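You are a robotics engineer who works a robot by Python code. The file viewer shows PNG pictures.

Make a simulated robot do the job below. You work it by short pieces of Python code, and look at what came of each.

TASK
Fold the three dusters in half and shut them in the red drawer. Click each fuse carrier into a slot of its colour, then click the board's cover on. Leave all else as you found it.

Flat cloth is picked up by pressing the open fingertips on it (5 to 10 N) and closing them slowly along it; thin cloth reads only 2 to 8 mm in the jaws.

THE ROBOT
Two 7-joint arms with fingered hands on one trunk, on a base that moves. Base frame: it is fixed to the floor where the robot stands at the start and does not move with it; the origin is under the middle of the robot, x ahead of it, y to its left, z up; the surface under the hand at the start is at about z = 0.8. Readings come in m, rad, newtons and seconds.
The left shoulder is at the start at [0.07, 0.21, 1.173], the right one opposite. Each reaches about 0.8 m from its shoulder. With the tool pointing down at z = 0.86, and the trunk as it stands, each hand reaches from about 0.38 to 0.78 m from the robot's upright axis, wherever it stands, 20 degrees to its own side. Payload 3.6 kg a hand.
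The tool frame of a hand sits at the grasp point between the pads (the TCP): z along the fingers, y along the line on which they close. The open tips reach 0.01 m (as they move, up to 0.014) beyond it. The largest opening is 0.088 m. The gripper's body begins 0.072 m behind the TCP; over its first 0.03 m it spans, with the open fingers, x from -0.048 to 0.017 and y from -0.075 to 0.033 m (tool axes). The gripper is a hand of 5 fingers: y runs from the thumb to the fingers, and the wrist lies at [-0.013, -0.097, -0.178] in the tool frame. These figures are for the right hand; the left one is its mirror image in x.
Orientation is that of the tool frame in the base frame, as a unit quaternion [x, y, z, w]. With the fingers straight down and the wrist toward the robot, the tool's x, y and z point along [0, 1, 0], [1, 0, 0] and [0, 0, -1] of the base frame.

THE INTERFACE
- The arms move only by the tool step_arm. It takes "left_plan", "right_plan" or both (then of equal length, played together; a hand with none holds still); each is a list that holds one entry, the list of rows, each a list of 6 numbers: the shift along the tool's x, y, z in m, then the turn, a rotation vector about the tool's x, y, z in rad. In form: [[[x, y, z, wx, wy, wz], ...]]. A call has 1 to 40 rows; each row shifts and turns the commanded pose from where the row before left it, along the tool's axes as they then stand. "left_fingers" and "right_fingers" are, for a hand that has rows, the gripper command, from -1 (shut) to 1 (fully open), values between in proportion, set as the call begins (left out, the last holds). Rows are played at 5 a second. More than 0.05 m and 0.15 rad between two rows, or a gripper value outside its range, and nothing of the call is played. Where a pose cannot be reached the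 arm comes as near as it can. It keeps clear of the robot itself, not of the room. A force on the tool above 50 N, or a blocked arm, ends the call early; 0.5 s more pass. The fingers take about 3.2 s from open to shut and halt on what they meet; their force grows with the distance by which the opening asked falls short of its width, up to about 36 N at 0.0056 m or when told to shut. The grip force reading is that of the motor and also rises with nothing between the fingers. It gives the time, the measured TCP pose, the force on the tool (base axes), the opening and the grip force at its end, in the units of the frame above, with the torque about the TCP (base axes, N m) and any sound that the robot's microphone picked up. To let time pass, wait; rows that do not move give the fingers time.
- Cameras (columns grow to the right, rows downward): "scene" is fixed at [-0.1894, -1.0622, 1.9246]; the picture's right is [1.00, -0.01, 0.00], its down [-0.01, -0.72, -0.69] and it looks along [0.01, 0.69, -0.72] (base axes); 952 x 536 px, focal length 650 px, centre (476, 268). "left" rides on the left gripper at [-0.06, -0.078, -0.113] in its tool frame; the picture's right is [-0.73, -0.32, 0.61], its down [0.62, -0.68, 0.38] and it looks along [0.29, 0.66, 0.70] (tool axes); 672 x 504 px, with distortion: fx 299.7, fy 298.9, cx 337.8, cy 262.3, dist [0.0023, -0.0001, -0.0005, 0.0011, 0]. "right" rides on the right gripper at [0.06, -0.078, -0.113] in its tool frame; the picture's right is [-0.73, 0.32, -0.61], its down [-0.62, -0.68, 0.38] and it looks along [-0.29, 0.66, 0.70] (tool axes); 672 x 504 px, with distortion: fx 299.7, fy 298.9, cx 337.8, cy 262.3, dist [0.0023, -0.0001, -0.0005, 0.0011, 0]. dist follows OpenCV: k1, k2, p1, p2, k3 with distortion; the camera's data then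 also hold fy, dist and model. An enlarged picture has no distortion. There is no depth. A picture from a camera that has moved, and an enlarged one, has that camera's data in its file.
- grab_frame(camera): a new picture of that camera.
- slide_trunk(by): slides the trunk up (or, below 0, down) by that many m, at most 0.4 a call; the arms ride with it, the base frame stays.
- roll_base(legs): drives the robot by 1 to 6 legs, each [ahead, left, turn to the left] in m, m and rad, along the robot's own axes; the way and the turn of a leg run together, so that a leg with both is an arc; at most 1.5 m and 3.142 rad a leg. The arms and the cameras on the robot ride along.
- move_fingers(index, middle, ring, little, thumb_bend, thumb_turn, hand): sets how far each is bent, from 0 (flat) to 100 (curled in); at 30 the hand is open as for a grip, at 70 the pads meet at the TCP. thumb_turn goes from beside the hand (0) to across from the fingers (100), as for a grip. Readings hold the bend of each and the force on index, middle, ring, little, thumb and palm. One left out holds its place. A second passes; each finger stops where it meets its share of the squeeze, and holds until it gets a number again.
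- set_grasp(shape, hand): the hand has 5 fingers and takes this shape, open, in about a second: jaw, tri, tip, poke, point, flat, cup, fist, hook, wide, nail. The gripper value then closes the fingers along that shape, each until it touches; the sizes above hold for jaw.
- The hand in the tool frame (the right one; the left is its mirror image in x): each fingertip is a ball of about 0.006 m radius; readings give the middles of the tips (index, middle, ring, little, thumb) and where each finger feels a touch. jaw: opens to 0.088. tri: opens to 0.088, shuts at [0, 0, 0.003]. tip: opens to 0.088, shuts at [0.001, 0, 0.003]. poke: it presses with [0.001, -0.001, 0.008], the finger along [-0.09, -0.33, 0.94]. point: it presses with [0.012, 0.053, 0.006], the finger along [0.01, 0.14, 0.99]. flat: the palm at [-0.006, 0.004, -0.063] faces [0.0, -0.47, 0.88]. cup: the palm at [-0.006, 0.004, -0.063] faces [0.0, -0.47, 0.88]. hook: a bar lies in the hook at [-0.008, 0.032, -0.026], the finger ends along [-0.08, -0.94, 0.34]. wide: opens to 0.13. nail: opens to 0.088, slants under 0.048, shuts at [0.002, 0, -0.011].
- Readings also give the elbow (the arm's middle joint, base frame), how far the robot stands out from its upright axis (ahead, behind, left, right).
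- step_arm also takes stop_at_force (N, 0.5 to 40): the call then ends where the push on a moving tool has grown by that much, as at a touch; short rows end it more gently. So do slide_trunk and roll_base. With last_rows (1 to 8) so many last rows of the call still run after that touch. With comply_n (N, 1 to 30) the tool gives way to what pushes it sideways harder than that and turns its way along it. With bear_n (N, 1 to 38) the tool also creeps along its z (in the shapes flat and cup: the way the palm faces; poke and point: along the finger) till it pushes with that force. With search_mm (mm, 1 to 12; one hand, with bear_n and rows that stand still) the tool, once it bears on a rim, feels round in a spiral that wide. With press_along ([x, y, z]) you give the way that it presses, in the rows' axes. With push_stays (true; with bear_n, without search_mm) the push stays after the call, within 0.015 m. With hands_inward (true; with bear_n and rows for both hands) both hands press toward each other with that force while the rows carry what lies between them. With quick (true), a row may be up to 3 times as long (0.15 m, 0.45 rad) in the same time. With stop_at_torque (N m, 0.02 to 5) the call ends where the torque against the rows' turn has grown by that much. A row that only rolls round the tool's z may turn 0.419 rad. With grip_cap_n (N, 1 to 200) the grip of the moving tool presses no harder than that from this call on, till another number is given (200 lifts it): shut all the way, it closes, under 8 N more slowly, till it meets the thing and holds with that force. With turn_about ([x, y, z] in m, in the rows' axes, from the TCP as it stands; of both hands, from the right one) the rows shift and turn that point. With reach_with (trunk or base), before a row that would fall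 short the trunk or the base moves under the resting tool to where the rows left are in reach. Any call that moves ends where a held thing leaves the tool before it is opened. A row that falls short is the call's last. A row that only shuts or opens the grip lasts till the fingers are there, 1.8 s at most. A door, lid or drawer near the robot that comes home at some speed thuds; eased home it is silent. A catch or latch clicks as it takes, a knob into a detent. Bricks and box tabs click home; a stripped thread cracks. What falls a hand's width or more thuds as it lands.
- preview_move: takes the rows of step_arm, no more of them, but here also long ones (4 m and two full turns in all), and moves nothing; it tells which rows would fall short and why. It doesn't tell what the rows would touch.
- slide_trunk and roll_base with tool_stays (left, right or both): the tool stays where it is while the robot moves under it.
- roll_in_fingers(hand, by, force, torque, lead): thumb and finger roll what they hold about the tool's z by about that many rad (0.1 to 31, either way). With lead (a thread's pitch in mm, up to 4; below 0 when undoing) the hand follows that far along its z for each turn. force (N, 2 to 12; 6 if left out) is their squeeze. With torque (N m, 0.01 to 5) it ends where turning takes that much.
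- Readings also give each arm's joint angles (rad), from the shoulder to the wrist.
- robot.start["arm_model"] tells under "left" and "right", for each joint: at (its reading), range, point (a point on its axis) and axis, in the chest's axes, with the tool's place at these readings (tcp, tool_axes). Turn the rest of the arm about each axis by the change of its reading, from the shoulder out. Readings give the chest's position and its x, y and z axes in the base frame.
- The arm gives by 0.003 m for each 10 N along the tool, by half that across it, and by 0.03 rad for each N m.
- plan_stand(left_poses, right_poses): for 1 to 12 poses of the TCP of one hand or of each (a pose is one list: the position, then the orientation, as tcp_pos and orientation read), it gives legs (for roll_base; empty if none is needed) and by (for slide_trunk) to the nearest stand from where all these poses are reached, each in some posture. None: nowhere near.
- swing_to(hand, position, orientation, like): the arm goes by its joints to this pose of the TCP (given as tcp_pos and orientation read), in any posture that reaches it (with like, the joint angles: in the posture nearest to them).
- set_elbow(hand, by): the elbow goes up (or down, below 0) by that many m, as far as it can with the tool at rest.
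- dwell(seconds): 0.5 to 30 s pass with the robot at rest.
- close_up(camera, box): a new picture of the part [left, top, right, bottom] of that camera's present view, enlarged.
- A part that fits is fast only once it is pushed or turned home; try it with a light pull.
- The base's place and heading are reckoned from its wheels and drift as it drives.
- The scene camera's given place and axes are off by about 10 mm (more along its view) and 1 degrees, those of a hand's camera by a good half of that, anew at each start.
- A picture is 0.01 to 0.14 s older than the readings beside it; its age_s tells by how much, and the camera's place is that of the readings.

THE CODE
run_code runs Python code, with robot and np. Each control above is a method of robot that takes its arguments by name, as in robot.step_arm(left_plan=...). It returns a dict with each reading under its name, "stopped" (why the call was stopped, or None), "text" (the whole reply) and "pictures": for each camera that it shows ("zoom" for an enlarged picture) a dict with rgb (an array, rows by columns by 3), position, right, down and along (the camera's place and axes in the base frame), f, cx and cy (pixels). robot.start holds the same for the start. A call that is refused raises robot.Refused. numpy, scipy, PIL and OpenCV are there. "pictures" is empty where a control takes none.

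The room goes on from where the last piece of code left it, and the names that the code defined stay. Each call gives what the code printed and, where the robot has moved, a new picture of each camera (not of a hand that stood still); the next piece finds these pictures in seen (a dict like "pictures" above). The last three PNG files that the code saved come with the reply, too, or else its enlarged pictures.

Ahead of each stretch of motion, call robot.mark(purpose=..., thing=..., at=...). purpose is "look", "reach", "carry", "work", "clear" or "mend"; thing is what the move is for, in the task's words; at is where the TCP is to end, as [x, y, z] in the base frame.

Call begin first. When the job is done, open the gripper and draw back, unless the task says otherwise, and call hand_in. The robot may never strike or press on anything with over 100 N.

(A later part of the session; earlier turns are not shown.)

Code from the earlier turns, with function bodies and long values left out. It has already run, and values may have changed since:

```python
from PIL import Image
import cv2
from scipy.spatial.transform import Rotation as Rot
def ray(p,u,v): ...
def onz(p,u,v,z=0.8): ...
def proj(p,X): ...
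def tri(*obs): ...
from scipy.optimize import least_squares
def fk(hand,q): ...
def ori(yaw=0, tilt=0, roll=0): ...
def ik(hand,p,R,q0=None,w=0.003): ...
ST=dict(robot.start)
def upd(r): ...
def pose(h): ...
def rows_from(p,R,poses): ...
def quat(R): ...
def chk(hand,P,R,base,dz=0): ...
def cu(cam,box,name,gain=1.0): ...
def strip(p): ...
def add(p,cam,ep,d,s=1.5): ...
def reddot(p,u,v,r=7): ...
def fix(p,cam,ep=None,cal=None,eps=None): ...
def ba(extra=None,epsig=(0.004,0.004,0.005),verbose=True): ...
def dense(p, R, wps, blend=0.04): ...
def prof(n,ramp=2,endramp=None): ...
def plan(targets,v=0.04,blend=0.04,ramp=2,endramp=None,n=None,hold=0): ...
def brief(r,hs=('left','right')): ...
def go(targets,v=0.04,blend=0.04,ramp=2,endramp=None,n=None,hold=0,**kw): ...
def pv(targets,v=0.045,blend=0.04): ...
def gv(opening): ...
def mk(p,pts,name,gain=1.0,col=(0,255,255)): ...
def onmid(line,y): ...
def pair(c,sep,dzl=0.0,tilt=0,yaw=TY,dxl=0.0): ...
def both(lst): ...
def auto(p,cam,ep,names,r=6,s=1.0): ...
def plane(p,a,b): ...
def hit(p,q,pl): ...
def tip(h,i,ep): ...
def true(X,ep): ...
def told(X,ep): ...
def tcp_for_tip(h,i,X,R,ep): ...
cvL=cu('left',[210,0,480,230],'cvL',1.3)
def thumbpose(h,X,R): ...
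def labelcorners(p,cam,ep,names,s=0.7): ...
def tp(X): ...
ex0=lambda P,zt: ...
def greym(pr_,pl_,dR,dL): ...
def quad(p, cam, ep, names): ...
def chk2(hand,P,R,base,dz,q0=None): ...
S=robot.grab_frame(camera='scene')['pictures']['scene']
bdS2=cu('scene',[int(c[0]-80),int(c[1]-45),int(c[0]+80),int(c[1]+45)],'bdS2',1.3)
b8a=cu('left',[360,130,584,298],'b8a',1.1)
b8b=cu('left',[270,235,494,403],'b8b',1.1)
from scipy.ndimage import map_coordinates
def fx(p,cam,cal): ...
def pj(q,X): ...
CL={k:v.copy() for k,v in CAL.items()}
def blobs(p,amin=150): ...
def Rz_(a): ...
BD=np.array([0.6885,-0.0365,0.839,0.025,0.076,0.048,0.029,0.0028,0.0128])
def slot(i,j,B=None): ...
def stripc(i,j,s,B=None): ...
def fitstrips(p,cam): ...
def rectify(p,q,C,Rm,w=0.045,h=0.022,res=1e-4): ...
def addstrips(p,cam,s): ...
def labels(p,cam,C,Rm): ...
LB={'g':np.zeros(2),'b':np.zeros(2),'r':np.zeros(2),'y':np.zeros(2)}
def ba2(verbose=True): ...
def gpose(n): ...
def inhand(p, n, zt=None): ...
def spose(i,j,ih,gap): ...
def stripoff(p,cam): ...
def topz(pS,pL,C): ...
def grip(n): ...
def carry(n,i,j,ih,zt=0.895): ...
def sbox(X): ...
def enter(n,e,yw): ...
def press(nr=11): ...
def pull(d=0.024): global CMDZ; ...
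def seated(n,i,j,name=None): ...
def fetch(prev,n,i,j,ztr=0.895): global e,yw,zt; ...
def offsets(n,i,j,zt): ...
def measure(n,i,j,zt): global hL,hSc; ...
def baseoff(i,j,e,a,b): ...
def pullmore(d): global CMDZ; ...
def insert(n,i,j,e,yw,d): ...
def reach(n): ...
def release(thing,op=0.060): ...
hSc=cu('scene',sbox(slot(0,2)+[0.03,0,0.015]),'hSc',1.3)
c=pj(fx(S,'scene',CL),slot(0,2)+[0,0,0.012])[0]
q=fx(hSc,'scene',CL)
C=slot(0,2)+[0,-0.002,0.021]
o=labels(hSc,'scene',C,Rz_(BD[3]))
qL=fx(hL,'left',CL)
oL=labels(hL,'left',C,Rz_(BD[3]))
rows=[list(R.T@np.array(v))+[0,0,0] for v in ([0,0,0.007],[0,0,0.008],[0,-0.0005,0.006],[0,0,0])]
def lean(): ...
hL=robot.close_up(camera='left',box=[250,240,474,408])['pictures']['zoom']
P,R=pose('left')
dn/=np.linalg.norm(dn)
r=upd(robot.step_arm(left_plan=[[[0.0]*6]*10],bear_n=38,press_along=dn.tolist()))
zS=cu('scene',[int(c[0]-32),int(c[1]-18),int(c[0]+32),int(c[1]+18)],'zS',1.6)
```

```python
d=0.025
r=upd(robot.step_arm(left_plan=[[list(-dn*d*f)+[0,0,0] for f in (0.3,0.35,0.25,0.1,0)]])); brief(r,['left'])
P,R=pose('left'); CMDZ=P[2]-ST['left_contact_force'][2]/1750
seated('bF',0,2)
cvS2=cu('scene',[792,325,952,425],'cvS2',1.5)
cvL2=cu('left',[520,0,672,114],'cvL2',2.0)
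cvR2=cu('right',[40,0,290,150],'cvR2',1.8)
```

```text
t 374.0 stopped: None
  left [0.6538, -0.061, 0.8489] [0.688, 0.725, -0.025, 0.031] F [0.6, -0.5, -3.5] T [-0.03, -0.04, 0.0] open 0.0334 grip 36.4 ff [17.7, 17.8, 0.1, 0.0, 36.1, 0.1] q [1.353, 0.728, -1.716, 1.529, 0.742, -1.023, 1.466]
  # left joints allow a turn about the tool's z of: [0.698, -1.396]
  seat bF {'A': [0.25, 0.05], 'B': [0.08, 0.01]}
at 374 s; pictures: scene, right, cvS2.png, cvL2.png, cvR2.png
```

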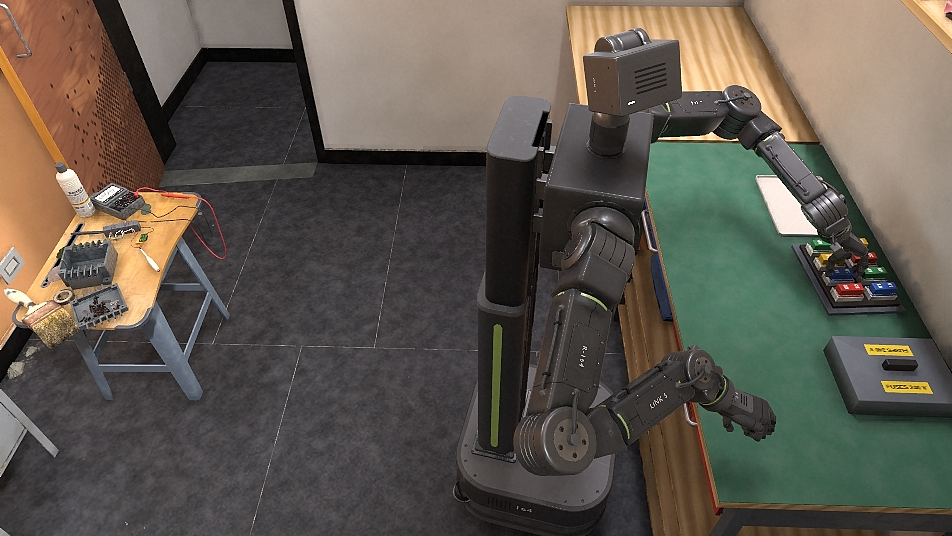

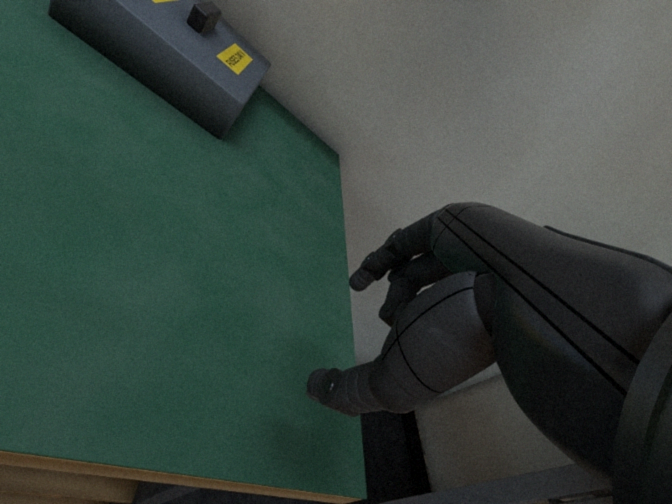

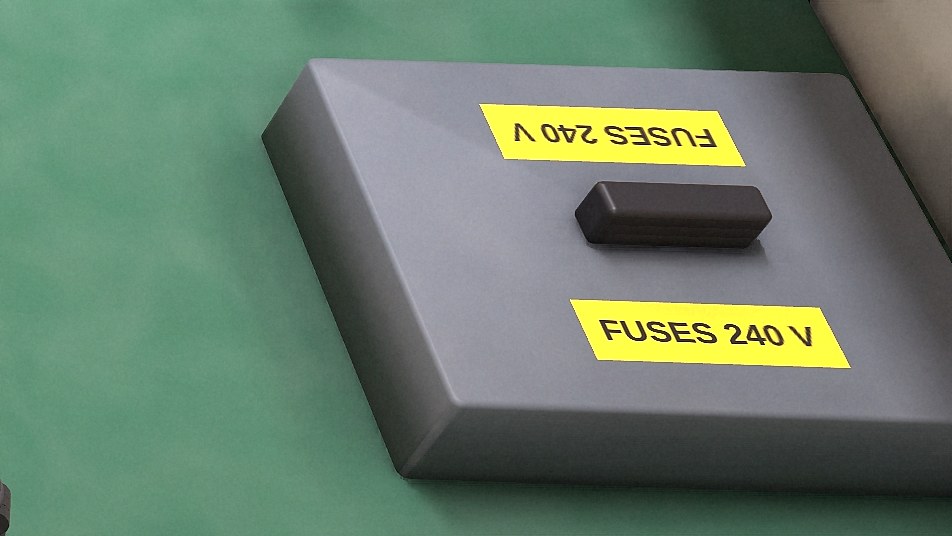

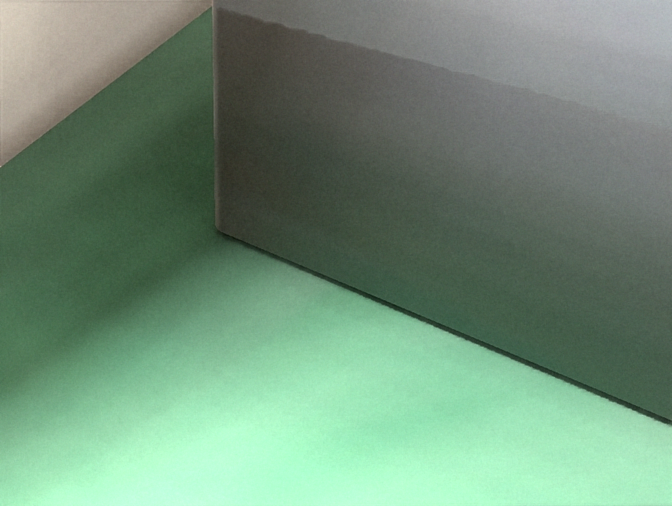

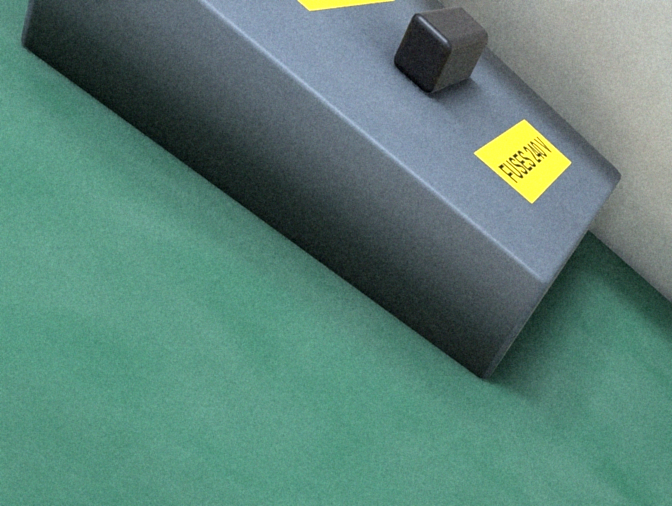

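```python
qs=fx(bdS2,'scene',CL); qa=fx(b8a,'left',CL); qb=fx(b8b,'left',CL); B0=np.r_[BD[:2],0]; Rb=Rz_(BD[3])
for nm,a,b in (('dark near right top',(394,476),(535,275)),('dark near right bottom',(389,490),(538,294)),('dark far right top',(785,467),(150,55)),('grey near right top',(362,520),(631,284)),('grey near right bottom',(355,533),(633,308)),('grey far right top',(820,503),(172,36))):
    X,er=tri((qs,*a),(qa,*b)); print(nm,Rb.T@(X-B0),er)
for nm,a,z in (('dark near left top',(191,112),0.822),('grey near left top',(143,110),0.812)): print(nm,Rb.T@(onz(qs,*a,z)-B0))
q=fx(cvS2,'scene',CL)
lab={'Lnl':(479,103),'Lfl':(717,111),'Lfr':(746,166),'Lnr':(504,158),'Rnl':(570,299),'Rfl':(819,308),'Rfr':(851,368),'Rnr':(598,360)}
for z in (0.852,0.854):
    Xl={k:onz(q,*v,z) for k,v in lab.items()}; Cc=np.mean(list(Xl.values()),0)
    u=sum(Xl[k] for k in Xl if k[1]=='f')-sum(Xl[k] for k in Xl if k[1]=='n'); v=sum(Xl[k] for k in Xl if k[0]=='L')-sum(Xl[k] for k in Xl if k[0]=='R')
    cy=np.arctan2(u[1],u[0]); print(z,Cc,cy,np.arctan2(-v[0],v[1]),np.linalg.norm(u)/4,np.linalg.norm(v)/4)
    Rc=Rz_(cy); C0=np.r_[Cc[:2],0]
    for nm,a,zz in (('top nl',(311,60),z),('top nr',(457,403),z),('top fl',(846,75),z),('bot nl',(262,137),0.80),('bot nr',(403,477),0.80),('h base nl',(575,215),z),('h base nr',(590,244),z),('h base fr',(750,248),z),('h top nl',(598,182),z+0.018),('h top fl',(757,187),z+0.018),('h top fr',(772,216),z+0.018),('h top nr',(612,211),z+0.018)):
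        print('  ',nm,Rc.T@(onz(q,*a,zz)-C0))
qr=fx(cvR2,'right',CL)
for nm,a,b in (('top nr',(457,403),(541,281)),('bot nr',(403,477),(487,379)),('bot nl',(262,137),(21,45)),('Rnl',(570,299),(474,152)),('Rfr',(851,368),(571,162)),('h top nr',(612,211),(447,40)),('h base nr',(590,244),(431,94))):
    print(nm,tri((q,*a),(qr,*b)))
```

```text
dark near right top [-0.0755 -0.0994  0.8221] [0.0001, 0.0001]
dark near right bottom [-0.0747 -0.0991  0.8134] [0.0008, 0.0008]
dark far right top [ 0.076  -0.0992  0.8209] [0.0014, 0.0014]
grey near right top [-0.0878 -0.1113  0.8113] [0.0005, 0.0005]
grey near right bottom [-0.0878 -0.1104  0.8024] [0.0004, 0.0004]
grey far right top [ 0.0861 -0.1114  0.8125] [0.0, 0.0]
dark near left top [-0.076   0.0985  0.822 ]
grey near left top [-0.088   0.1106  0.812 ]
0.852 [ 0.6565 -0.3274  0.852 ] -0.061251598058923835 -0.05866601209548822 0.0898091498575612 0.09023531306542035
   top nl [-0.1026  0.0769  0.852 ]
   top nr [-0.1022 -0.0789  0.852 ]
   top fl [0.1018 0.0779 0.852 ]
   bot nl [-0.1016  0.0785  0.8   ]
   bot nr [-0.1    -0.0776  0.8   ]
   h base nl [-0.0284  0.0063  0.852 ]
   h base nr [-0.0279 -0.0068  0.852 ]
   h base fr [ 0.0307 -0.0062  0.852 ]
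   h top nl [-0.027   0.0085  0.87  ]
   h top fl [0.0309 0.0086 0.87  ]
   h top fr [ 0.0309 -0.0045  0.87  ]
   h top nr [-0.027  -0.0047  0.87  ]
0.854 [ 0.6549 -0.3288  0.854 ] -0.06125159805892314 -0.05866601209548801 0.08964335261529364 0.09006872908054632
   top nl [-0.1025  0.0767  0.854 ]
   top nr [-0.102  -0.0788  0.854 ]
   top fl [0.1016 0.0778 0.854 ]
   bot nl [-0.1001  0.08    0.8   ]
   bot nr [-0.0986 -0.0761  0.8   ]
   h base nl [-0.0283  0.0063  0.854 ]
   h base nr [-0.0278 -0.0068  0.854 ]
   h base fr [ 0.0307 -0.0061  0.854 ]
   h top nl [-0.027   0.0085  0.872 ]
   h top fl [0.0308 0.0086 0.872 ]
   h top fr [ 0.0308 -0.0045  0.872 ]
   h top nr [-0.0269 -0.0047  0.872 ]
top nr (array([ 0.5508, -0.3989,  0.8503]), [0.0, 0.0])
bot nr (array([ 0.5491, -0.4012,  0.8041]), [0.0001, 0.0001])
bot nl (array([ 0.5589, -0.2435,  0.8016]), [0.0004, 0.0004])
Rnl (array([ 0.6091, -0.3572,  0.8532]), [0.0001, 0.0001])
Rfr (array([ 0.6973, -0.3884,  0.8529]), [0.0003, 0.0003])
h top nr (array([ 0.6267, -0.3321,  0.8739]), [0.0009, 0.0009])
h base nr (array([ 0.6262, -0.3343,  0.8546]), [0.0, 0.0])
at 374 s; pictures: none, as the robot has not moved
```

```python
CV=np.array([0.6562,-0.3277,0.852]); cvy=-0.060
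pickP=CV+[0,0,0.012]; placeP=np.r_[BD[:2],0.876]
def ev(hand,y0,y1,base,dz=0,q0=None):
    out=[]; q=np.array(ST[hand+'_joint angles']) if hand=='left' else np.array([1.3,0.6,-1.7,1.2,0.8,-1.0,1.2])
    for P_,y in ((placeP,y1),(placeP+[0,0,0.06],y1),((pickP+placeP)/2+[0,0,0.07],(y0+y1)/2),(pickP+[0,0,0.07],y0),(pickP,y0)):
        r=chk2(hand,P_,ori(y,0),base,dz,q0=q); q=r[0]; out.append('%.0fmm %.2f m%.2f e%.2f w%.2f'%(r[1]*1000,r[2],r[3],r[0][3],r[0][5]))
    print(hand,y0,y1,base,dz,' | '.join(out))
b0=(-0.0023,-0.1019,-15)
for base in (b0,(-0.002,-0.20,-15),(-0.005,-0.25,-15),(-0.01,-0.18,-25),(-0.015,-0.10,-35),(-0.015,-0.2,-35)):
    ev('left',-93.4,1.3,base); ev('left',-3.4,-88.7,base); ev('left',-3.4,91.3,base); ev('left',86.6,1.3,base)
for base in ((-0.01,-0.10,15),(-0.01,-0.05,15),(0.02,-0.05,0)):
    ev('right',86.6,1.3,base); ev('right',-93.4,1.3,base)
```

```text
left -93.4 1.3 (-0.0023, -0.1019, -15) 0 0mm 0.00 m0.40 e1.35 w-1.02 | 0mm 0.00 m0.36 e1.42 w-1.06 | 0mm 0.00 m0.53 e1.14 w-0.88 | 30mm 0.06 m0.16 e0.20 w-1.13 | 38mm 0.08 m0.16 e0.20 w-1.04
left -3.4 -88.7 (-0.0023, -0.1019, -15) 0 0mm 0.00 m0.15 e0.46 w-1.26 | 0mm 0.00 m0.14 e0.63 w-1.27 | 0mm 0.00 m0.53 e1.14 w-0.88 | 0mm 0.00 m0.16 e0.45 w-1.10 | 5mm 0.01 m0.05 e0.22 w-0.96
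left -3.4 91.3 (-0.0023, -0.1019, -15) 0 15mm 0.09 m0.00 e0.66 w-1.41 | 18mm 0.12 m0.00 e0.85 w-1.41 | 0mm 0.00 m0.03 e0.72 w-1.38 | 0mm 0.00 m0.16 e0.45 w-1.10 | 5mm 0.01 m0.05 e0.22 w-0.96
left 86.6 1.3 (-0.0023, -0.1019, -15) 0 0mm 0.00 m0.40 e1.35 w-1.02 | 0mm 0.00 m0.36 e1.42 w-1.06 | 0mm 0.00 m0.03 e0.72 w-1.38 | 78mm 0.32 m0.00 e0.55 w-1.41 | 84mm 0.29 m0.00 e0.39 w-1.41
left -93.4 1.3 (-0.002, -0.2, -15) 0 0mm 0.00 m0.46 e1.43 w-0.96 | 0mm 0.00 m0.40 e1.49 w-1.02 | 0mm 0.00 m0.54 e1.32 w-0.88 | 1mm 0.00 m0.16 e0.29 w-1.25 | 8mm 0.02 m0.17 e0.21 w-1.17
left -3.4 -88.7 (-0.002, -0.2, -15) 0 0mm 0.00 m0.04 e0.35 w-1.38 | 0mm 0.00 m0.04 e0.57 w-1.37 | 0mm 0.00 m0.54 e1.32 w-0.88 | 0mm 0.00 m0.32 e1.13 w-1.09 | 0mm 0.00 m0.35 e1.04 w-1.06
left -3.4 91.3 (-0.002, -0.2, -15) 0 2mm 0.01 m0.00 e0.69 w-1.41 | 8mm 0.06 m0.00 e0.91 w-1.41 | 0mm 0.00 m0.13 e1.17 w-1.29 | 0mm 0.00 m0.32 e1.13 w-1.09 | 0mm 0.00 m0.35 e1.04 w-1.06
left 86.6 1.3 (-0.002, -0.2, -15) 0 0mm 0.00 m0.46 e1.43 w-0.96 | 0mm 0.00 m0.40 e1.49 w-1.02 | 0mm 0.00 m0.13 e1.17 w-1.29 | 44mm 0.22 m0.00 e0.72 w-1.41 | 45mm 0.20 m0.00 e0.53 w-1.41
left -93.4 1.3 (-0.005, -0.25, -15) 0 0mm 0.00 m0.50 e1.40 w-0.91 | 0mm 0.00 m0.43 e1.47 w-0.99 | 0mm 0.00 m0.53 e1.34 w-0.88 | 0mm 0.00 m0.22 e0.61 w-1.20 | 0mm 0.00 m0.22 e0.36 w-1.19
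left -3.4 -88.7 (-0.005, -0.25, -15) 0 7mm 0.02 m0.00 e0.24 w-1.41 | 2mm 0.01 m0.00 e0.39 w-1.41 | 0mm 0.00 m0.53 e1.34 w-0.88 | 0mm 0.00 m0.34 e1.29 w-1.08 | 0mm 0.00 m0.36 e1.21 w-1.05
left -3.4 91.3 (-0.005, -0.25, -15) 0 0mm 0.00 m0.00 e0.70 w-1.41 | 5mm 0.03 m0.00 e0.89 w-1.41 | 0mm 0.00 m0.15 e1.28 w-1.27 | 0mm 0.00 m0.34 e1.29 w-1.08 | 0mm 0.00 m0.36 e1.21 w-1.05
left 86.6 1.3 (-0.005, -0.25, -15) 0 0mm 0.00 m0.50 e1.40 w-0.91 | 0mm 0.00 m0.43 e1.47 w-0.99 | 0mm 0.00 m0.15 e1.28 w-1.27 | 32mm 0.18 m0.00 e0.80 w-1.41 | 31mm 0.15 m0.00 e0.59 w-1.41
left -93.4 1.3 (-0.01, -0.18, -25) 0 0mm 0.00 m0.44 e1.55 w-0.97 | 0mm 0.00 m0.36 e1.61 w-1.06 | 0mm 0.00 m0.54 e1.45 w-0.88 | 0mm 0.00 m0.29 e0.74 w-1.12 | 0mm 0.00 m0.32 e0.57 w-1.09
left -3.4 -88.7 (-0.01, -0.18, -25) 0 0mm 0.00 m0.17 e0.75 w-1.25 | 0mm 0.00 m0.13 e0.85 w-1.28 | 0mm 0.00 m0.54 e1.45 w-0.88 | 0mm 0.00 m0.30 e1.27 w-1.11 | 0mm 0.00 m0.33 e1.19 w-1.08
left -3.4 91.3 (-0.01, -0.18, -25) 0 0mm 0.00 m0.00 e0.90 w-1.41 | 11mm 0.07 m0.00 e1.08 w-1.41 | 0mm 0.00 m0.11 e1.31 w-1.30 | 0mm 0.00 m0.30 e1.27 w-1.11 | 0mm 0.00 m0.33 e1.19 w-1.08
left 86.6 1.3 (-0.01, -0.18, -25) 0 0mm 0.00 m0.44 e1.55 w-0.97 | 0mm 0.00 m0.36 e1.61 w-1.06 | 0mm 0.00 m0.11 e1.31 w-1.30 | 37mm 0.21 m0.00 e0.82 w-1.41 | 36mm 0.18 m0.00 e0.62 w-1.41
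left -93.4 1.3 (-0.015, -0.1, -35) 0 0mm 0.00 m0.37 e1.63 w-1.04 | 0mm 0.00 m0.28 e1.69 w-1.13 | 0mm 0.00 m0.53 e1.50 w-0.89 | 0mm 0.00 m0.32 e0.71 w-1.09 | 0mm 0.00 m0.35 e0.53 w-1.06
left -3.4 -88.7 (-0.015, -0.1, -35) 0 0mm 0.00 m0.29 e1.00 w-1.12 | 0mm 0.00 m0.24 e1.08 w-1.17 | 0mm 0.00 m0.53 e1.50 w-0.89 | 0mm 0.00 m0.28 e1.17 w-1.14 | 0mm 0.00 m0.31 e1.08 w-1.10
left -3.4 91.3 (-0.015, -0.1, -35) 0 6mm 0.04 m0.00 e1.01 w-1.41 | 21mm 0.12 m0.00 e1.15 w-1.41 | 0mm 0.00 m0.08 e1.27 w-1.33 | 0mm 0.00 m0.28 e1.17 w-1.14 | 0mm 0.00 m0.31 e1.08 w-1.10
left 86.6 1.3 (-0.015, -0.1, -35) 0 0mm 0.00 m0.37 e1.63 w-1.04 | 0mm 0.00 m0.28 e1.69 w-1.13 | 0mm 0.00 m0.08 e1.27 w-1.33 | 45mm 0.25 m0.00 e0.79 w-1.41 | 45mm 0.21 m0.00 e0.60 w-1.41
left -93.4 1.3 (-0.015, -0.2, -35) 0 0mm 0.00 m0.52 e1.65 w-0.89 | 0mm 0.00 m0.40 e1.71 w-1.02 | 0mm 0.00 m0.55 e1.60 w-0.86 | 0mm 0.00 m0.35 e1.08 w-1.06 | 0mm 0.00 m0.40 e0.98 w-1.01
left -3.4 -88.7 (-0.015, -0.2, -35) 0 0mm 0.00 m0.18 e0.88 w-1.24 | 0mm 0.00 m0.12 e0.96 w-1.29 | 0mm 0.00 m0.55 e1.60 w-0.86 | 0mm 0.00 m0.26 e1.53 w-1.15 | 0mm 0.00 m0.30 e1.45 w-1.12
left -3.4 91.3 (-0.015, -0.2, -35) 0 1mm 0.00 m0.00 e1.13 w-1.41 | 26mm 0.09 m0.00 e1.18 w-1.41 | 0mm 0.00 m0.06 e1.54 w-1.35 | 0mm 0.00 m0.26 e1.53 w-1.15 | 0mm 0.00 m0.30 e1.45 w-1.12
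left 86.6 1.3 (-0.015, -0.2, -35) 0 0mm 0.00 m0.52 e1.65 w-0.89 | 0mm 0.00 m0.40 e1.71 w-1.02 | 0mm 0.00 m0.06 e1.54 w-1.35 | 24mm 0.17 m0.00 e1.01 w-1.41 | 18mm 0.12 m0.00 e0.81 w-1.41
right 86.6 1.3 (-0.01, -0.1, 15) 0 0mm 0.00 m0.39 e1.01 w-1.02 | 0mm 0.00 m0.36 e1.09 w-1.06 | 0mm 0.00 m0.53 e1.33 w-0.88 | 0mm 0.00 m0.08 e0.79 w-1.33 | 0mm 0.00 m0.11 e0.63 w-1.31
right -93.4 1.3 (-0.01, -0.1, 15) 0 0mm 0.00 m0.39 e1.01 w-1.02 | 0mm 0.00 m0.36 e1.09 w-1.06 | 0mm 0.00 m0.14 e1.26 w-1.27 | 4mm 0.03 m0.00 e1.09 w-1.41 | 0mm 0.00 m0.00 e0.95 w-1.41
right 86.6 1.3 (-0.01, -0.05, 15) 0 0mm 0.00 m0.40 e1.16 w-1.01 | 0mm 0.00 m0.37 e1.23 w-1.05 | 0mm 0.00 m0.53 e1.33 w-0.89 | 0mm 0.00 m0.00 e0.60 w-1.41 | 1mm 0.00 m0.00 e0.35 w-1.41
right -93.4 1.3 (-0.01, -0.05, 15) 0 0mm 0.00 m0.40 e1.16 w-1.01 | 0mm 0.00 m0.37 e1.23 w-1.05 | 0mm 0.00 m0.15 e1.35 w-1.27 | 2mm 0.01 m0.00 e1.08 w-1.41 | 0mm 0.00 m0.02 e0.97 w-1.40
right 86.6 1.3 (0.02, -0.05, 0) 0 0mm 0.00 m0.41 e0.93 w-1.00 | 0mm 0.00 m0.38 e1.02 w-1.04 | 0mm 0.00 m0.52 e1.19 w-0.90 | 3mm 0.01 m0.00 e0.41 w-1.41 | 9mm 0.02 m0.00 e0.23 w-1.41
right -93.4 1.3 (0.02, -0.05, 0) 0 0mm 0.00 m0.41 e0.93 w-1.00 | 0mm 0.00 m0.38 e1.02 w-1.04 | 0mm 0.00 m0.17 e1.17 w-1.24 | 0mm 0.00 m0.00 e0.88 w-1.41 | 0mm 0.00 m0.00 e0.75 w-1.41
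at 374 s; pictures: none, as the robot has not moved
```

```python
bs=cu('scene',[440,370,736,536],'bs',1.8)
q=fx(S,'scene',CL)
for z in (0.1,0.15,0.2,0.25,0.3): print(z,[np.round(onz(q,*u,z)[:2],3) for u in ((619,290),(632,400),(644,480),(651,530))])
for base in ((-0.02,-0.27,-22),(-0.015,-0.28,-20),(-0.03,-0.26,-28),(-0.01,-0.30,-15)):
    ev('left',-93.4,1.3,base)
print(ST['stands out'],ST['right_elbow'])
```

```text
0.1 [array([0.363, 0.568]), array([0.324, 0.084]), array([ 0.309, -0.192]), array([ 0.3  , -0.341])]
0.15 [array([0.347, 0.524]), array([0.31 , 0.053]), array([ 0.295, -0.216]), array([ 0.286, -0.361])]
0.2 [array([0.332, 0.479]), array([0.296, 0.021]), array([ 0.282, -0.241]), array([ 0.273, -0.381])]
0.25 [array([0.317, 0.434]), array([ 0.281, -0.01 ]), array([ 0.268, -0.265]), array([ 0.259, -0.401])]
0.3 [array([0.302, 0.389]), array([ 0.267, -0.042]), array([ 0.254, -0.289]), array([ 0.246, -0.421])]
left -93.4 1.3 (-0.02, -0.27, -22) 0 0mm 0.00 m0.54 e1.42 w-0.87 | 0mm 0.00 m0.45 e1.48 w-0.97 | 0mm 0.00 m0.53 e1.39 w-0.88 | 0mm 0.00 m0.25 e0.82 w-1.16 | 0mm 0.00 m0.28 e0.68 w-1.13
left -93.4 1.3 (-0.015, -0.28, -20) 0 0mm 0.00 m0.55 e1.41 w-0.87 | 0mm 0.00 m0.45 e1.47 w-0.96 | 0mm 0.00 m0.53 e1.39 w-0.88 | 0mm 0.00 m0.25 e0.82 w-1.16 | 0mm 0.00 m0.28 e0.68 w-1.13
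left -93.4 1.3 (-0.03, -0.26, -28) 0 0mm 0.00 m0.57 e1.45 w-0.85 | 0mm 0.00 m0.45 e1.51 w-0.96 | 0mm 0.00 m0.54 e1.43 w-0.87 | 0mm 0.00 m0.27 e0.90 w-1.14 | 0mm 0.00 m0.31 e0.78 w-1.10
left -93.4 1.3 (-0.01, -0.3, -15) 0 0mm 0.00 m0.55 e1.34 w-0.86 | 0mm 0.00 m0.47 e1.40 w-0.95 | 0mm 0.00 m0.52 e1.32 w-0.89 | 0mm 0.00 m0.21 e0.72 w-1.20 | 0mm 0.00 m0.23 e0.55 w-1.18
[0.68, 0.27, 0.46, 0.58] [-0.081, -0.605, 1.086]
at 374 s; pictures: bs.png
```

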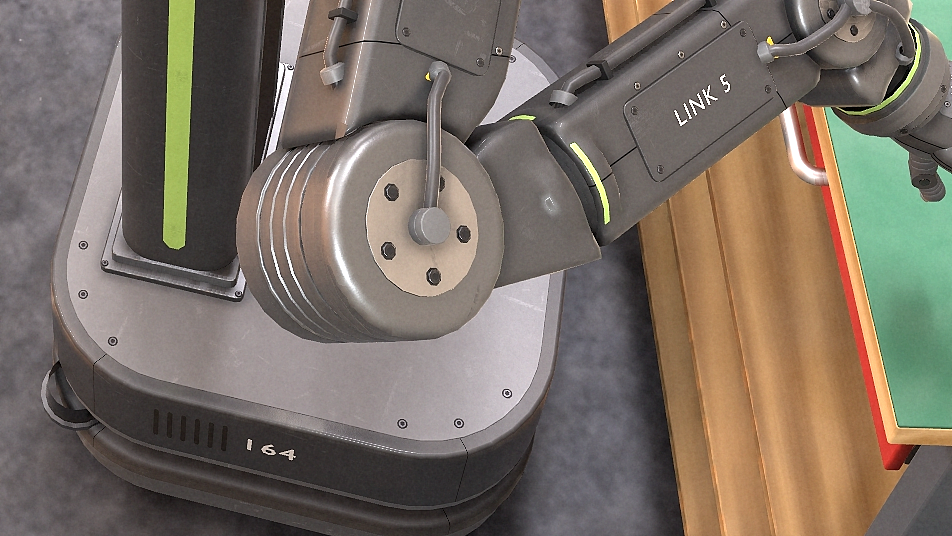

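```python
qb=fx(bs,'scene',CL); Rb0=Rz_(-0.262); c0=np.array([-0.0023,-0.1019,0])
for z in (0.2,0.25,0.3,0.35):
    print(z,[np.round((Rb0.T@(onz(qb,*u,z)-c0))[:2],3).tolist() for u in ((60,240),(115,45),(562,300),(557,80),(535,400),(480,445),(280,410),(150,380))])
for z in (0.05,0.1): print('skirt',z,[np.round((Rb0.T@(onz(qb,*u,z)-c0))[:2],3).tolist() for u in ((535,450),(500,510),(250,515),(85,445))])
pS=fx(cvL,'left',CL) if False else None
for z in (0.15,0.2,0.25): print('shelf',z,[np.round(onz(qb,*u,z)[:2],3).tolist() for u in ((604,20),(640,240),(680,520))])
```

```text
0.2 [[-0.226, -0.078], [-0.229, 0.139], [0.225, -0.027], [0.197, 0.203], [0.212, -0.126], [0.171, -0.177], [0.0, -0.188], [-0.115, -0.189]]
0.25 [[-0.217, -0.104], [-0.22, 0.107], [0.22, -0.055], [0.193, 0.169], [0.208, -0.151], [0.168, -0.201], [0.002, -0.211], [-0.109, -0.212]]
0.3 [[-0.209, -0.131], [-0.212, 0.074], [0.216, -0.083], [0.19, 0.134], [0.203, -0.176], [0.165, -0.224], [0.004, -0.234], [-0.104, -0.235]]
0.35 [[-0.201, -0.157], [-0.203, 0.042], [0.211, -0.11], [0.186, 0.1], [0.199, -0.201], [0.162, -0.248], [0.006, -0.257], [-0.099, -0.258]]
skirt 0.05 [[0.229, -0.1], [0.205, -0.163], [-0.013, -0.222], [-0.174, -0.195]]
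skirt 0.1 [[0.225, -0.123], [0.201, -0.185], [-0.011, -0.242], [-0.168, -0.216]]
shelf 0.15 [[0.313, 0.146], [0.303, -0.101], [0.287, -0.364]]
shelf 0.2 [[0.299, 0.112], [0.289, -0.129], [0.273, -0.384]]
shelf 0.25 [[0.284, 0.078], [0.275, -0.156], [0.26, -0.404]]
at 374 s; pictures: none, as the robot has not moved
```

```python
Rn=robot.grab_frame(camera='right')['pictures']['right']
Image.fromarray(np.clip(Rn['rgb']*2.2,0,255).astype(np.uint8)).resize((1008,756)).save('Rn.png')
q=fx(Rn,'right',CL)
for u in ((365,495),(340,153),(420,480),(480,490),(560,485),(600,495),(500,375),(420,410)):
    o,d=ray(q,*u); print(u,np.round(d,2),[np.round(onz(q,*u,z)[:2],2).tolist() for z in (0.8,0.4,0.0)])
print(q['position'])
```

```text
(365, 495) [ 0.11 -0.73 -0.68] [[0.24, -0.58], [0.31, -1.01], [0.38, -1.44]]
(340, 153) [ 0.9  -0.34 -0.27] [[0.81, -0.61], [2.16, -1.12], [3.51, -1.62]]
(420, 480) [ 0.13 -0.82 -0.56] [[0.26, -0.64], [0.35, -1.23], [0.45, -1.82]]
(480, 490) [ 0.1  -0.89 -0.44] [[0.25, -0.74], [0.34, -1.55], [0.43, -2.37]]
(560, 485) [ 0.09 -0.96 -0.28] [[0.27, -0.99], [0.39, -2.37], [0.52, -3.75]]
(600, 495) [ 0.06 -0.97 -0.22] [[0.26, -1.18], [0.38, -2.99], [0.49, -4.79]]
(500, 375) [ 0.33 -0.9  -0.28] [[0.43, -0.96], [0.9, -2.25], [1.38, -3.54]]
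(420, 410) [ 0.29 -0.81 -0.5 ] [[0.32, -0.67], [0.55, -1.32], [0.78, -1.96]]
[ 0.2153 -0.3847  0.9773]
at 374 s; pictures: Rn.png
```

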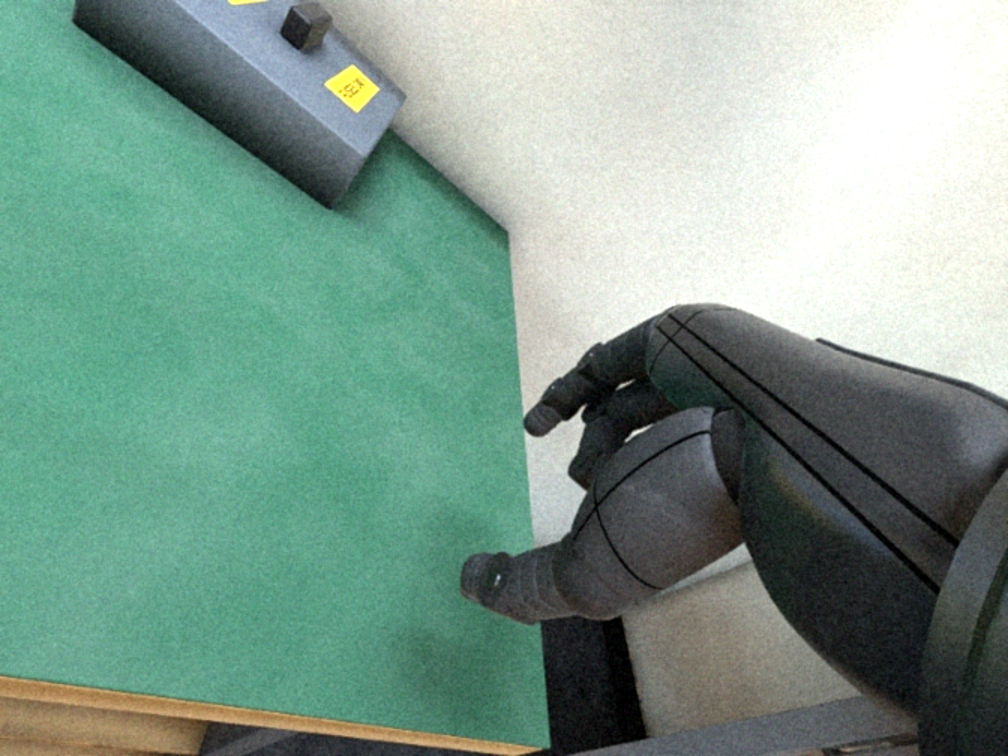

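```python
z_=cu('right',[340,380,672,504],'z_',2.6)
def campose(P,qt,like):
    R=Rot.from_quat(qt).as_matrix(); d=dict(like); d.update(position=np.array(P)+R@[0.06,-0.078,-0.113],right=R@[-0.73,0.32,-0.61],down=R@[-0.62,-0.68,0.38],along=R@[-0.29,0.66,0.70]); return d
old=fx(campose([0.1356,-0.4273,0.886],[0.708,0.694,0.093,0.093],Rn),'right',CL)
for qq,us in ((q,((390,501),(500,484),(605,467))),(old,((545,500),(620,481)))):
    for u in us:
        o,d=ray(qq,*u); print(np.round(o,3),np.round(d,3),'x per -y',round(d[0]/-d[1],3))
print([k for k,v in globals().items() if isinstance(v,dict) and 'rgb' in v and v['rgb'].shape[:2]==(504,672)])
```

```text
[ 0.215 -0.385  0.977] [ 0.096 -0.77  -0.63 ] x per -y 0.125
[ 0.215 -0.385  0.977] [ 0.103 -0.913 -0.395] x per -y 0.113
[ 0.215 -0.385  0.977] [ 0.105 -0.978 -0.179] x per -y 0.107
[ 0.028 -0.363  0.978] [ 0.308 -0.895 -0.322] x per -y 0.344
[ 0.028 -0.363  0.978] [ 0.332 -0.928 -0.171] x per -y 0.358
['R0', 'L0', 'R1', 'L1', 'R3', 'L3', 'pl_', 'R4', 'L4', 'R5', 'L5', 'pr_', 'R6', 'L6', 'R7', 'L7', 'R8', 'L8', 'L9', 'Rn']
at 374 s; pictures: z_.png
```

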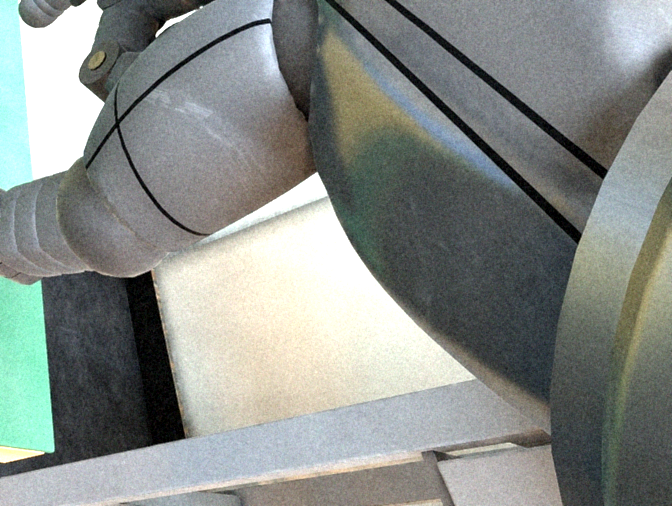

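```python
release('blue fuse carrier',0.059)
P,R=pose('left'); robot.mark(purpose='reach',thing="board's cover",at=[0.656,-0.328,0.864])
way={'left':[(np.r_[P[:2],0.88],R),(np.array([0.66,-0.063,0.915]),ori(-25,0)),(np.array([0.6745,-0.067,0.925]),ori(-86.4,0))]}
p_=pv(way)
if 'every row is in reach' in p_['text']:
    r=go(way,v=0.042,blend=0.02)
    allS=cu('scene',sbox(slot(0,2)+[0.03,0.02,0.015]),'allS',1.3)
    if r['stopped'] is None:
        r=upd(robot.roll_base(legs=[[0.040,-0.1745,-0.122]])); brief(r); print(ST['robot x, y, heading'])
```

```text
t 375.7 stopped: None
  left [0.653, -0.0608, 0.8518] [0.688, 0.725, -0.025, 0.031] F [-1.9, 0.0, 1.5] T [-0.05, -0.01, -0.01] open 0.0612 grip 0.0 ff [0.1, 3.0, 0.0, 0.1, 0.0, 0.0] q [1.356, 0.73, -1.714, 1.531, 0.745, -1.026, 1.463]
  # left_mean force: [-0.03, -0.12, -1.24]
  # right_mean force: [-0.36, -0.45, 1.84]
  # left joints allow a turn about the tool's z of: [0.698, -1.396]
every row is in reach
left fingertips at the last pose, as now bent (base frame): [[0.671, -0.103, 0.921], [0.685, -0.104, 0.921], [0.696, -0.059, 0.972], [0.705, -0.057, 0.977], [0.673, -0.03, 0.922]]
t 379.4 stopped: None
  left [0.6753, -0.067, 0.9244] [0.999, 0.033, -0.004, 0.001] F [0.8, 0.7, -1.0] T [-0.17, 0.11, -0.05] open 0.0597 grip 0.0 ff [0.1, 0.0, 0.1, 0.0, 0.0, 0.0] q [1.386, 0.592, -1.426, 0.869, 2.004, -1.171, -1.105]
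  # left joints allow a turn about the tool's z of: [0.175, -2.618]
t 381.3 stopped: None
  left [0.6573, -0.3307, 0.9244] [1.0, -0.029, -0.004, 0.0] F [1.3, 0.1, -0.1] T [-0.05, 0.2, -0.08] open 0.0597 grip 0.2 ff [0.0, 0.0, 0.1, 0.0, 0.0, 0.1] q [1.388, 0.592, -1.426, 0.869, 2.002, -1.169, -1.103]
  right [0.234, -0.6899, 0.8851] [0.829, 0.543, 0.073, 0.109] F [0.0, -0.3, 1.5] T [0.07, 0.16, 0.02] open 0.0498 grip 0.0 ff [0.1, 0.0, 0.0, 0.0, 0.0, 0.1] q [-0.513, 1.3, -0.052, 2.515, 0.099, -1.0, 1.258]
[-0.0144, -0.2789, -0.386]
at 381 s; pictures: scene, right, left, allS.png
```

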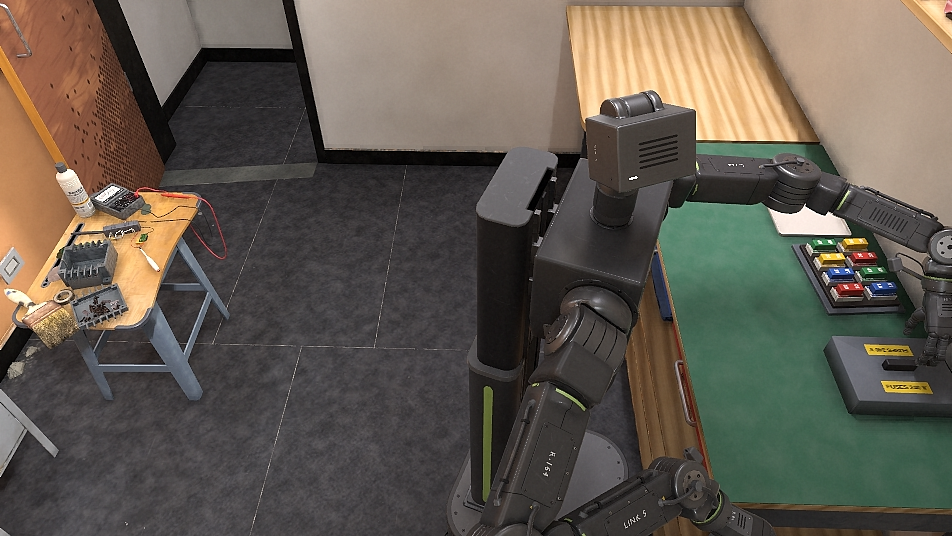

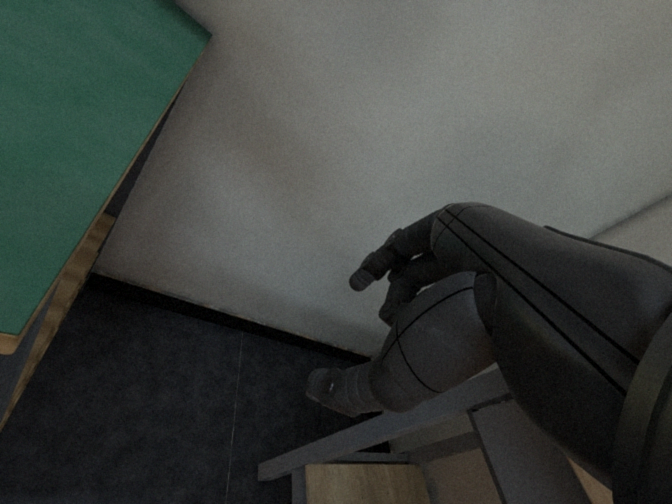

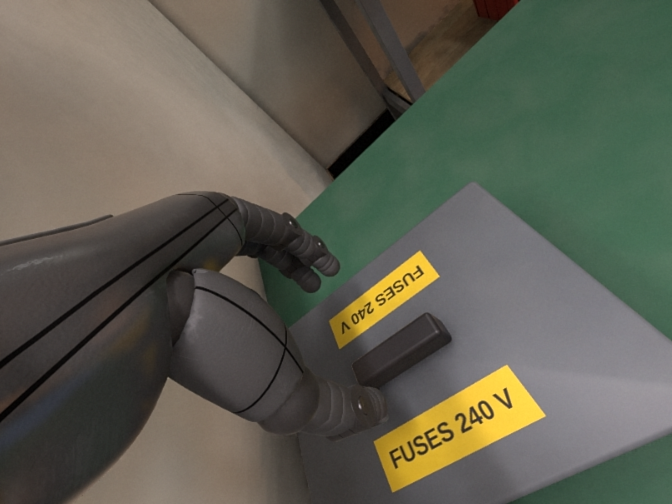

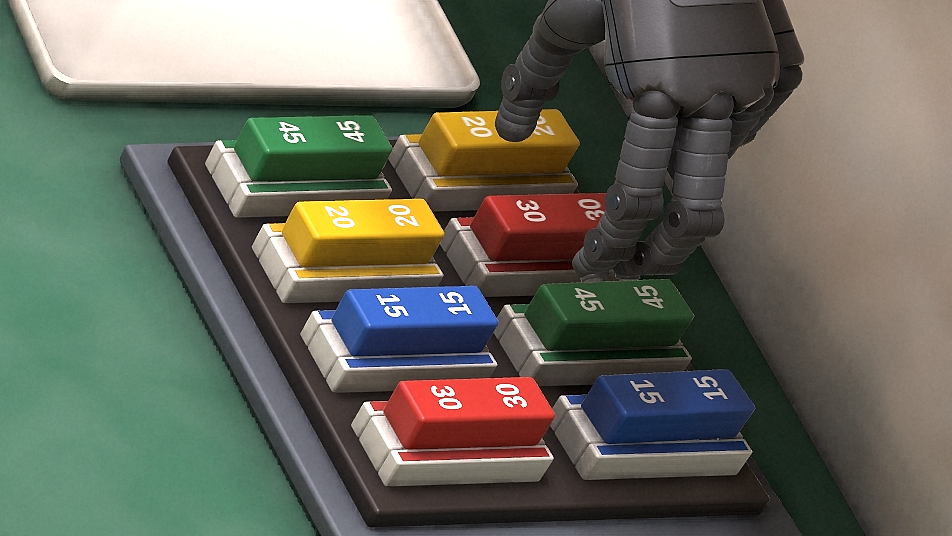

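```python
allS2=cu('scene',sbox(slot(0,2)+[0.03,0.02,0.015]),'allS',1.3)
for n,i,j in (('gN1',0,0),('yF1',0,1),('bF',0,2),('rF',0,3),('yF2',1,0),('rN',1,1),('gN2',1,2),('bN',1,3)):
    q=fx(allS2,'scene',CL); C=slot(i,j)+[0,0,0.018]; o=labels(allS2,'scene',C,Rz_(BD[3]))
    print(n,{k:np.round((onz(q,*v[0],C[2])-C-Rb@np.r_[LB[n[0]],0]*(1 if k=='B' else -1))[:2]*1000,2).tolist() for k,v in o.items()})
cL=cu('left',[300,235,660,504],'cL',1.0)
LD=np.array([0.045,0.013,0.045])   # label half length, half width, offset
def ledges(ld=None):
    a,b,o=LD if ld is None else ld; E=[]
    for s in (-1,1):
        c=np.array([[-a,s*o-b,0],[a,s*o-b,0],[a,s*o+b,0],[-a,s*o+b,0]])
        E+=[(c[k],c[(k+1)%4],c.mean(0)) for k in range(4)]
    return E
def epoints(p,q,C,Rm,w):
    im=cv2.GaussianBlur(p['rgb'].astype(np.float32),(0,0),0.8); ch=(im[...,0]+im[...,1])/2-im[...,2]; out=[]; H,W=ch.shape
    ts=np.arange(-w-3,w+3.01,0.25)
    for k,(a,b,m) in enumerate(ledges()):
        X=np.array([C+Rm@a,C+Rm@b,C+Rm@m])
        if ((X-q['position'])@q['along']).min()<0.02: continue
        A_,B_,M_=pj(q,X); d=(B_-A_)/np.linalg.norm(B_-A_); n=np.array([-d[1],d[0]]); n=n if n@(A_-M_)>0 else -n
        for t in np.linspace(0.06,0.94,30 if k%2==0 else 10):
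            o=pj(q,X[0]+(X[1]-X[0])*t)[0]; S_=o+ts[:,None]*n
            if S_.min()<1 or S_[:,0].max()>W-2 or S_[:,1].max()>H-2: continue
            v=map_coordinates(ch,[S_[:,1],S_[:,0]],order=1)
            if v.max()<45 or v[-1]>0.3*v.max(): continue
            m_=np.nonzero(v>0.5*v.max())[0][-1]; hi=v[max(m_-12,0):m_+1].max(); th=(hi+v[min(m_+12,len(v)-1)])/2
            ii=np.nonzero(v>th)[0][-1]
            if ii<4 or ii>=len(v)-4: continue
            out.append((k,o+n*(ts[ii]+0.25*(v[ii]-th)/(v[ii]-v[ii+1]+1e-9))))
    return out
def eres(q,C,Rm,pts,ld=None):
    E=ledges(ld); res=[]
    for k in range(8):
        U=np.array([u for kk,u in pts if kk==k])
        if not len(U): continue
        A_,B_=pj(q,[C+Rm@E[k][0],C+Rm@E[k][1]]); d=(B_-A_)/np.linalg.norm(B_-A_); res+=list((U-A_)@[-d[1],d[0]])
    return np.array(res)
def cfit(views,C,Rm,free=(0,1,2,3,4,5),ws=(25,10,4),dims=False):
    C=np.array(C,float)
    for w in ws:
        PTS=[epoints(p,q,C,Rm,w) for p,q in views]
        def un(x):
            y=np.zeros(6); y[list(free)]=x[:len(free)]; return C+y[:3],Rot.from_rotvec(y[3:]).as_matrix()@Rm,(LD+x[len(free):] if dims else None)
        def f(x):
            c,r_,ld=un(x); return np.r_[np.concatenate([eres(q,c,r_,pt,ld) for (p,q),pt in zip(views,PTS)]),x*1.0]
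        s=least_squares(f,np.zeros(len(free)+3*dims),loss='cauchy' if w<8 else 'soft_l1',f_scale=0.7,x_scale=0.001); C,Rm,ld=un(s.x)
        if dims: LD[:]=ld
    print('  fit n',[len(p) for p in PTS],'median',round(float(np.median(np.abs(s.fun))),2),C,'rpy',Rot.from_matrix(Rm).as_euler('xyz'))
    return C,Rm
Cs,Rs=cfit([(cvS2,fx(cvS2,'scene',CL))],CV,Rz_(cvy),free=(0,1,5),dims=True); print(LD)
Cl,Rl=cfit([(cL,fx(cL,'left',CL))],Cs,Rs,ws=(30,20,10,4))
Cl2,Rl2=cfit([(cL,fx(cL,'left',CL))],np.r_[Cl[:2],0.852],Rz_(cvy),free=(0,1,5))
```

```text
gN1 {'A': [0.15, 0.25], 'B': [0.19, -0.0]}
yF1 {'A': [0.19, 0.11], 'B': [0.12, 0.07]}
bF {'A': [0.17, 0.1], 'B': [0.08, 0.11]}
rF {'A': [0.18, 0.22], 'B': [0.26, 0.19]}
yF2 {'A': [0.2, 0.2], 'B': [0.17, 0.19]}
rN {'A': [0.12, 0.24], 'B': [0.16, -0.08]}
gN2 {'A': [0.31, -0.04], 'B': [0.24, 0.27]}
bN {'A': [0.7, 0.02], 'B': [0.47, 0.68]}
  fit n [160] median 0.04 [ 0.6564 -0.3273  0.852 ] rpy [ 0.      0.     -0.0592]
[0.0449 0.013  0.045 ]
  fit n [160] median 0.04 [ 0.656  -0.3305  0.8518] rpy [ 0.0007 -0.0032 -0.0615]
  fit n [160] median 0.12 [ 0.656  -0.3305  0.852 ] rpy [ 0.      0.     -0.0619]
at 381 s; pictures: allS.png, cL.png
```

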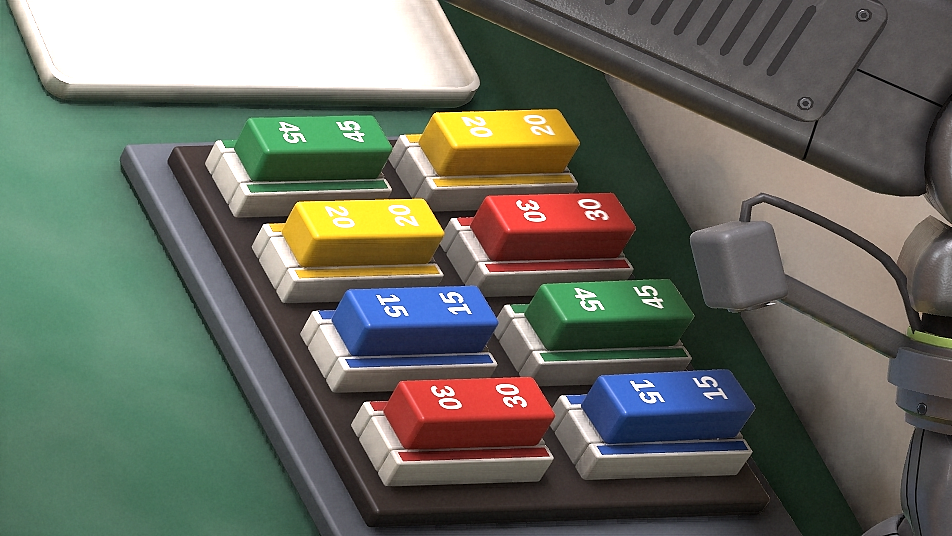

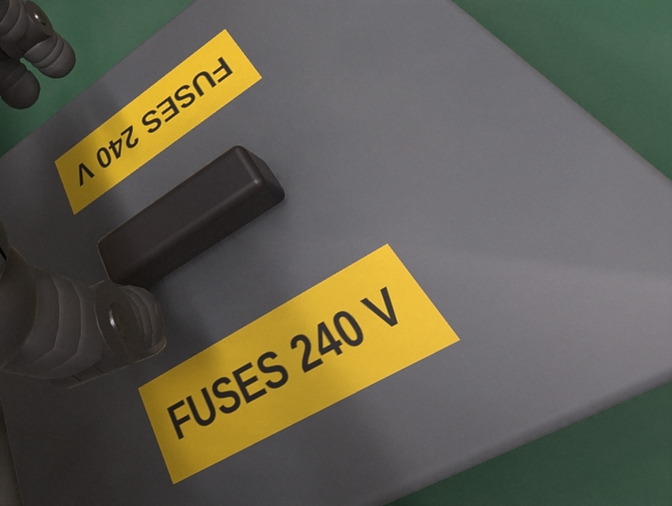

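```python
Rg=ori(np.degrees(-0.0617)-90,0); Pg=np.array([0.656,-0.3305,0.8635])+0.0005*Rg[:,1]
r=go({'left':[(Pg,Rg)]},v=0.02,blend=0.0,ramp=1,endramp=2,left_fingers=gv(0.03))
P,R=pose('left'); print((P-Pg)*1000,ST['left_fingertips'])
if r['stopped'] is None and np.linalg.norm(P-Pg)<0.0025:
    r=upd(robot.step_arm(left_plan=[[[0.0]*6]],left_fingers=-1)); brief(r,['left']); print(ST['left_fingertips'],ST['left_touch'])
cL=cu('left',[260,190,672,499],'cL',1.2)
cS=cu('scene',[792,315,952,425],'cS',1.5)
```

```text
t 382.9 stopped: None
  left [0.6562, -0.3302, 0.8631] [1.0, -0.029, -0.001, 0.0] F [0.7, 0.0, -0.4] T [-0.05, 0.08, -0.03] open 0.0277 grip 0.1 ff [0.0, 0.0, 0.1, 0.0, 0.0, 0.1] q [1.274, 0.541, -1.396, 0.778, 1.984, -1.105, -1.204]
  # left joints allow a turn about the tool's z of: [0.175, -2.793]
[ 0.2308  0.799  -0.4   ] [[-0.0078, 0.0209, 0.0043], [0.0081, 0.0201, 0.003], [0.0207, -0.0064, -0.0453], [0.0304, -0.0062, -0.052], [0.0003, -0.0219, 0.0025]]
t 384.8 stopped: None
  left [0.6563, -0.33, 0.8628] [1.0, -0.028, -0.002, 0.0] F [1.3, 0.0, 0.0] T [-0.01, 0.17, -0.05] open 0.0068 grip 35.4 ff [17.0, 16.7, 0.0, 0.1, 33.8, 0.1] q [1.274, 0.541, -1.396, 0.778, 1.984, -1.103, -1.203]
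  # left_mean force: [0.97, -0.37, -0.12]
  # right_mean force: [0.38, -0.16, 1.51]
  # left joints allow a turn about the tool's z of: [0.175, -2.793]
[[-0.0069, 0.0092, 0.0036], [0.0077, 0.0092, 0.0033], [0.0213, -0.0053, -0.0512], [0.0298, -0.0071, -0.0561], [0.0, -0.0127, 0.0013]] [[-0.0063, 0.0063, 0.0031], [0.0068, 0.0061, 0.0029], None, None, [0.0001, -0.0096, 0.0014]]
at 385 s; pictures: scene, left, cL.png, cS.png
```

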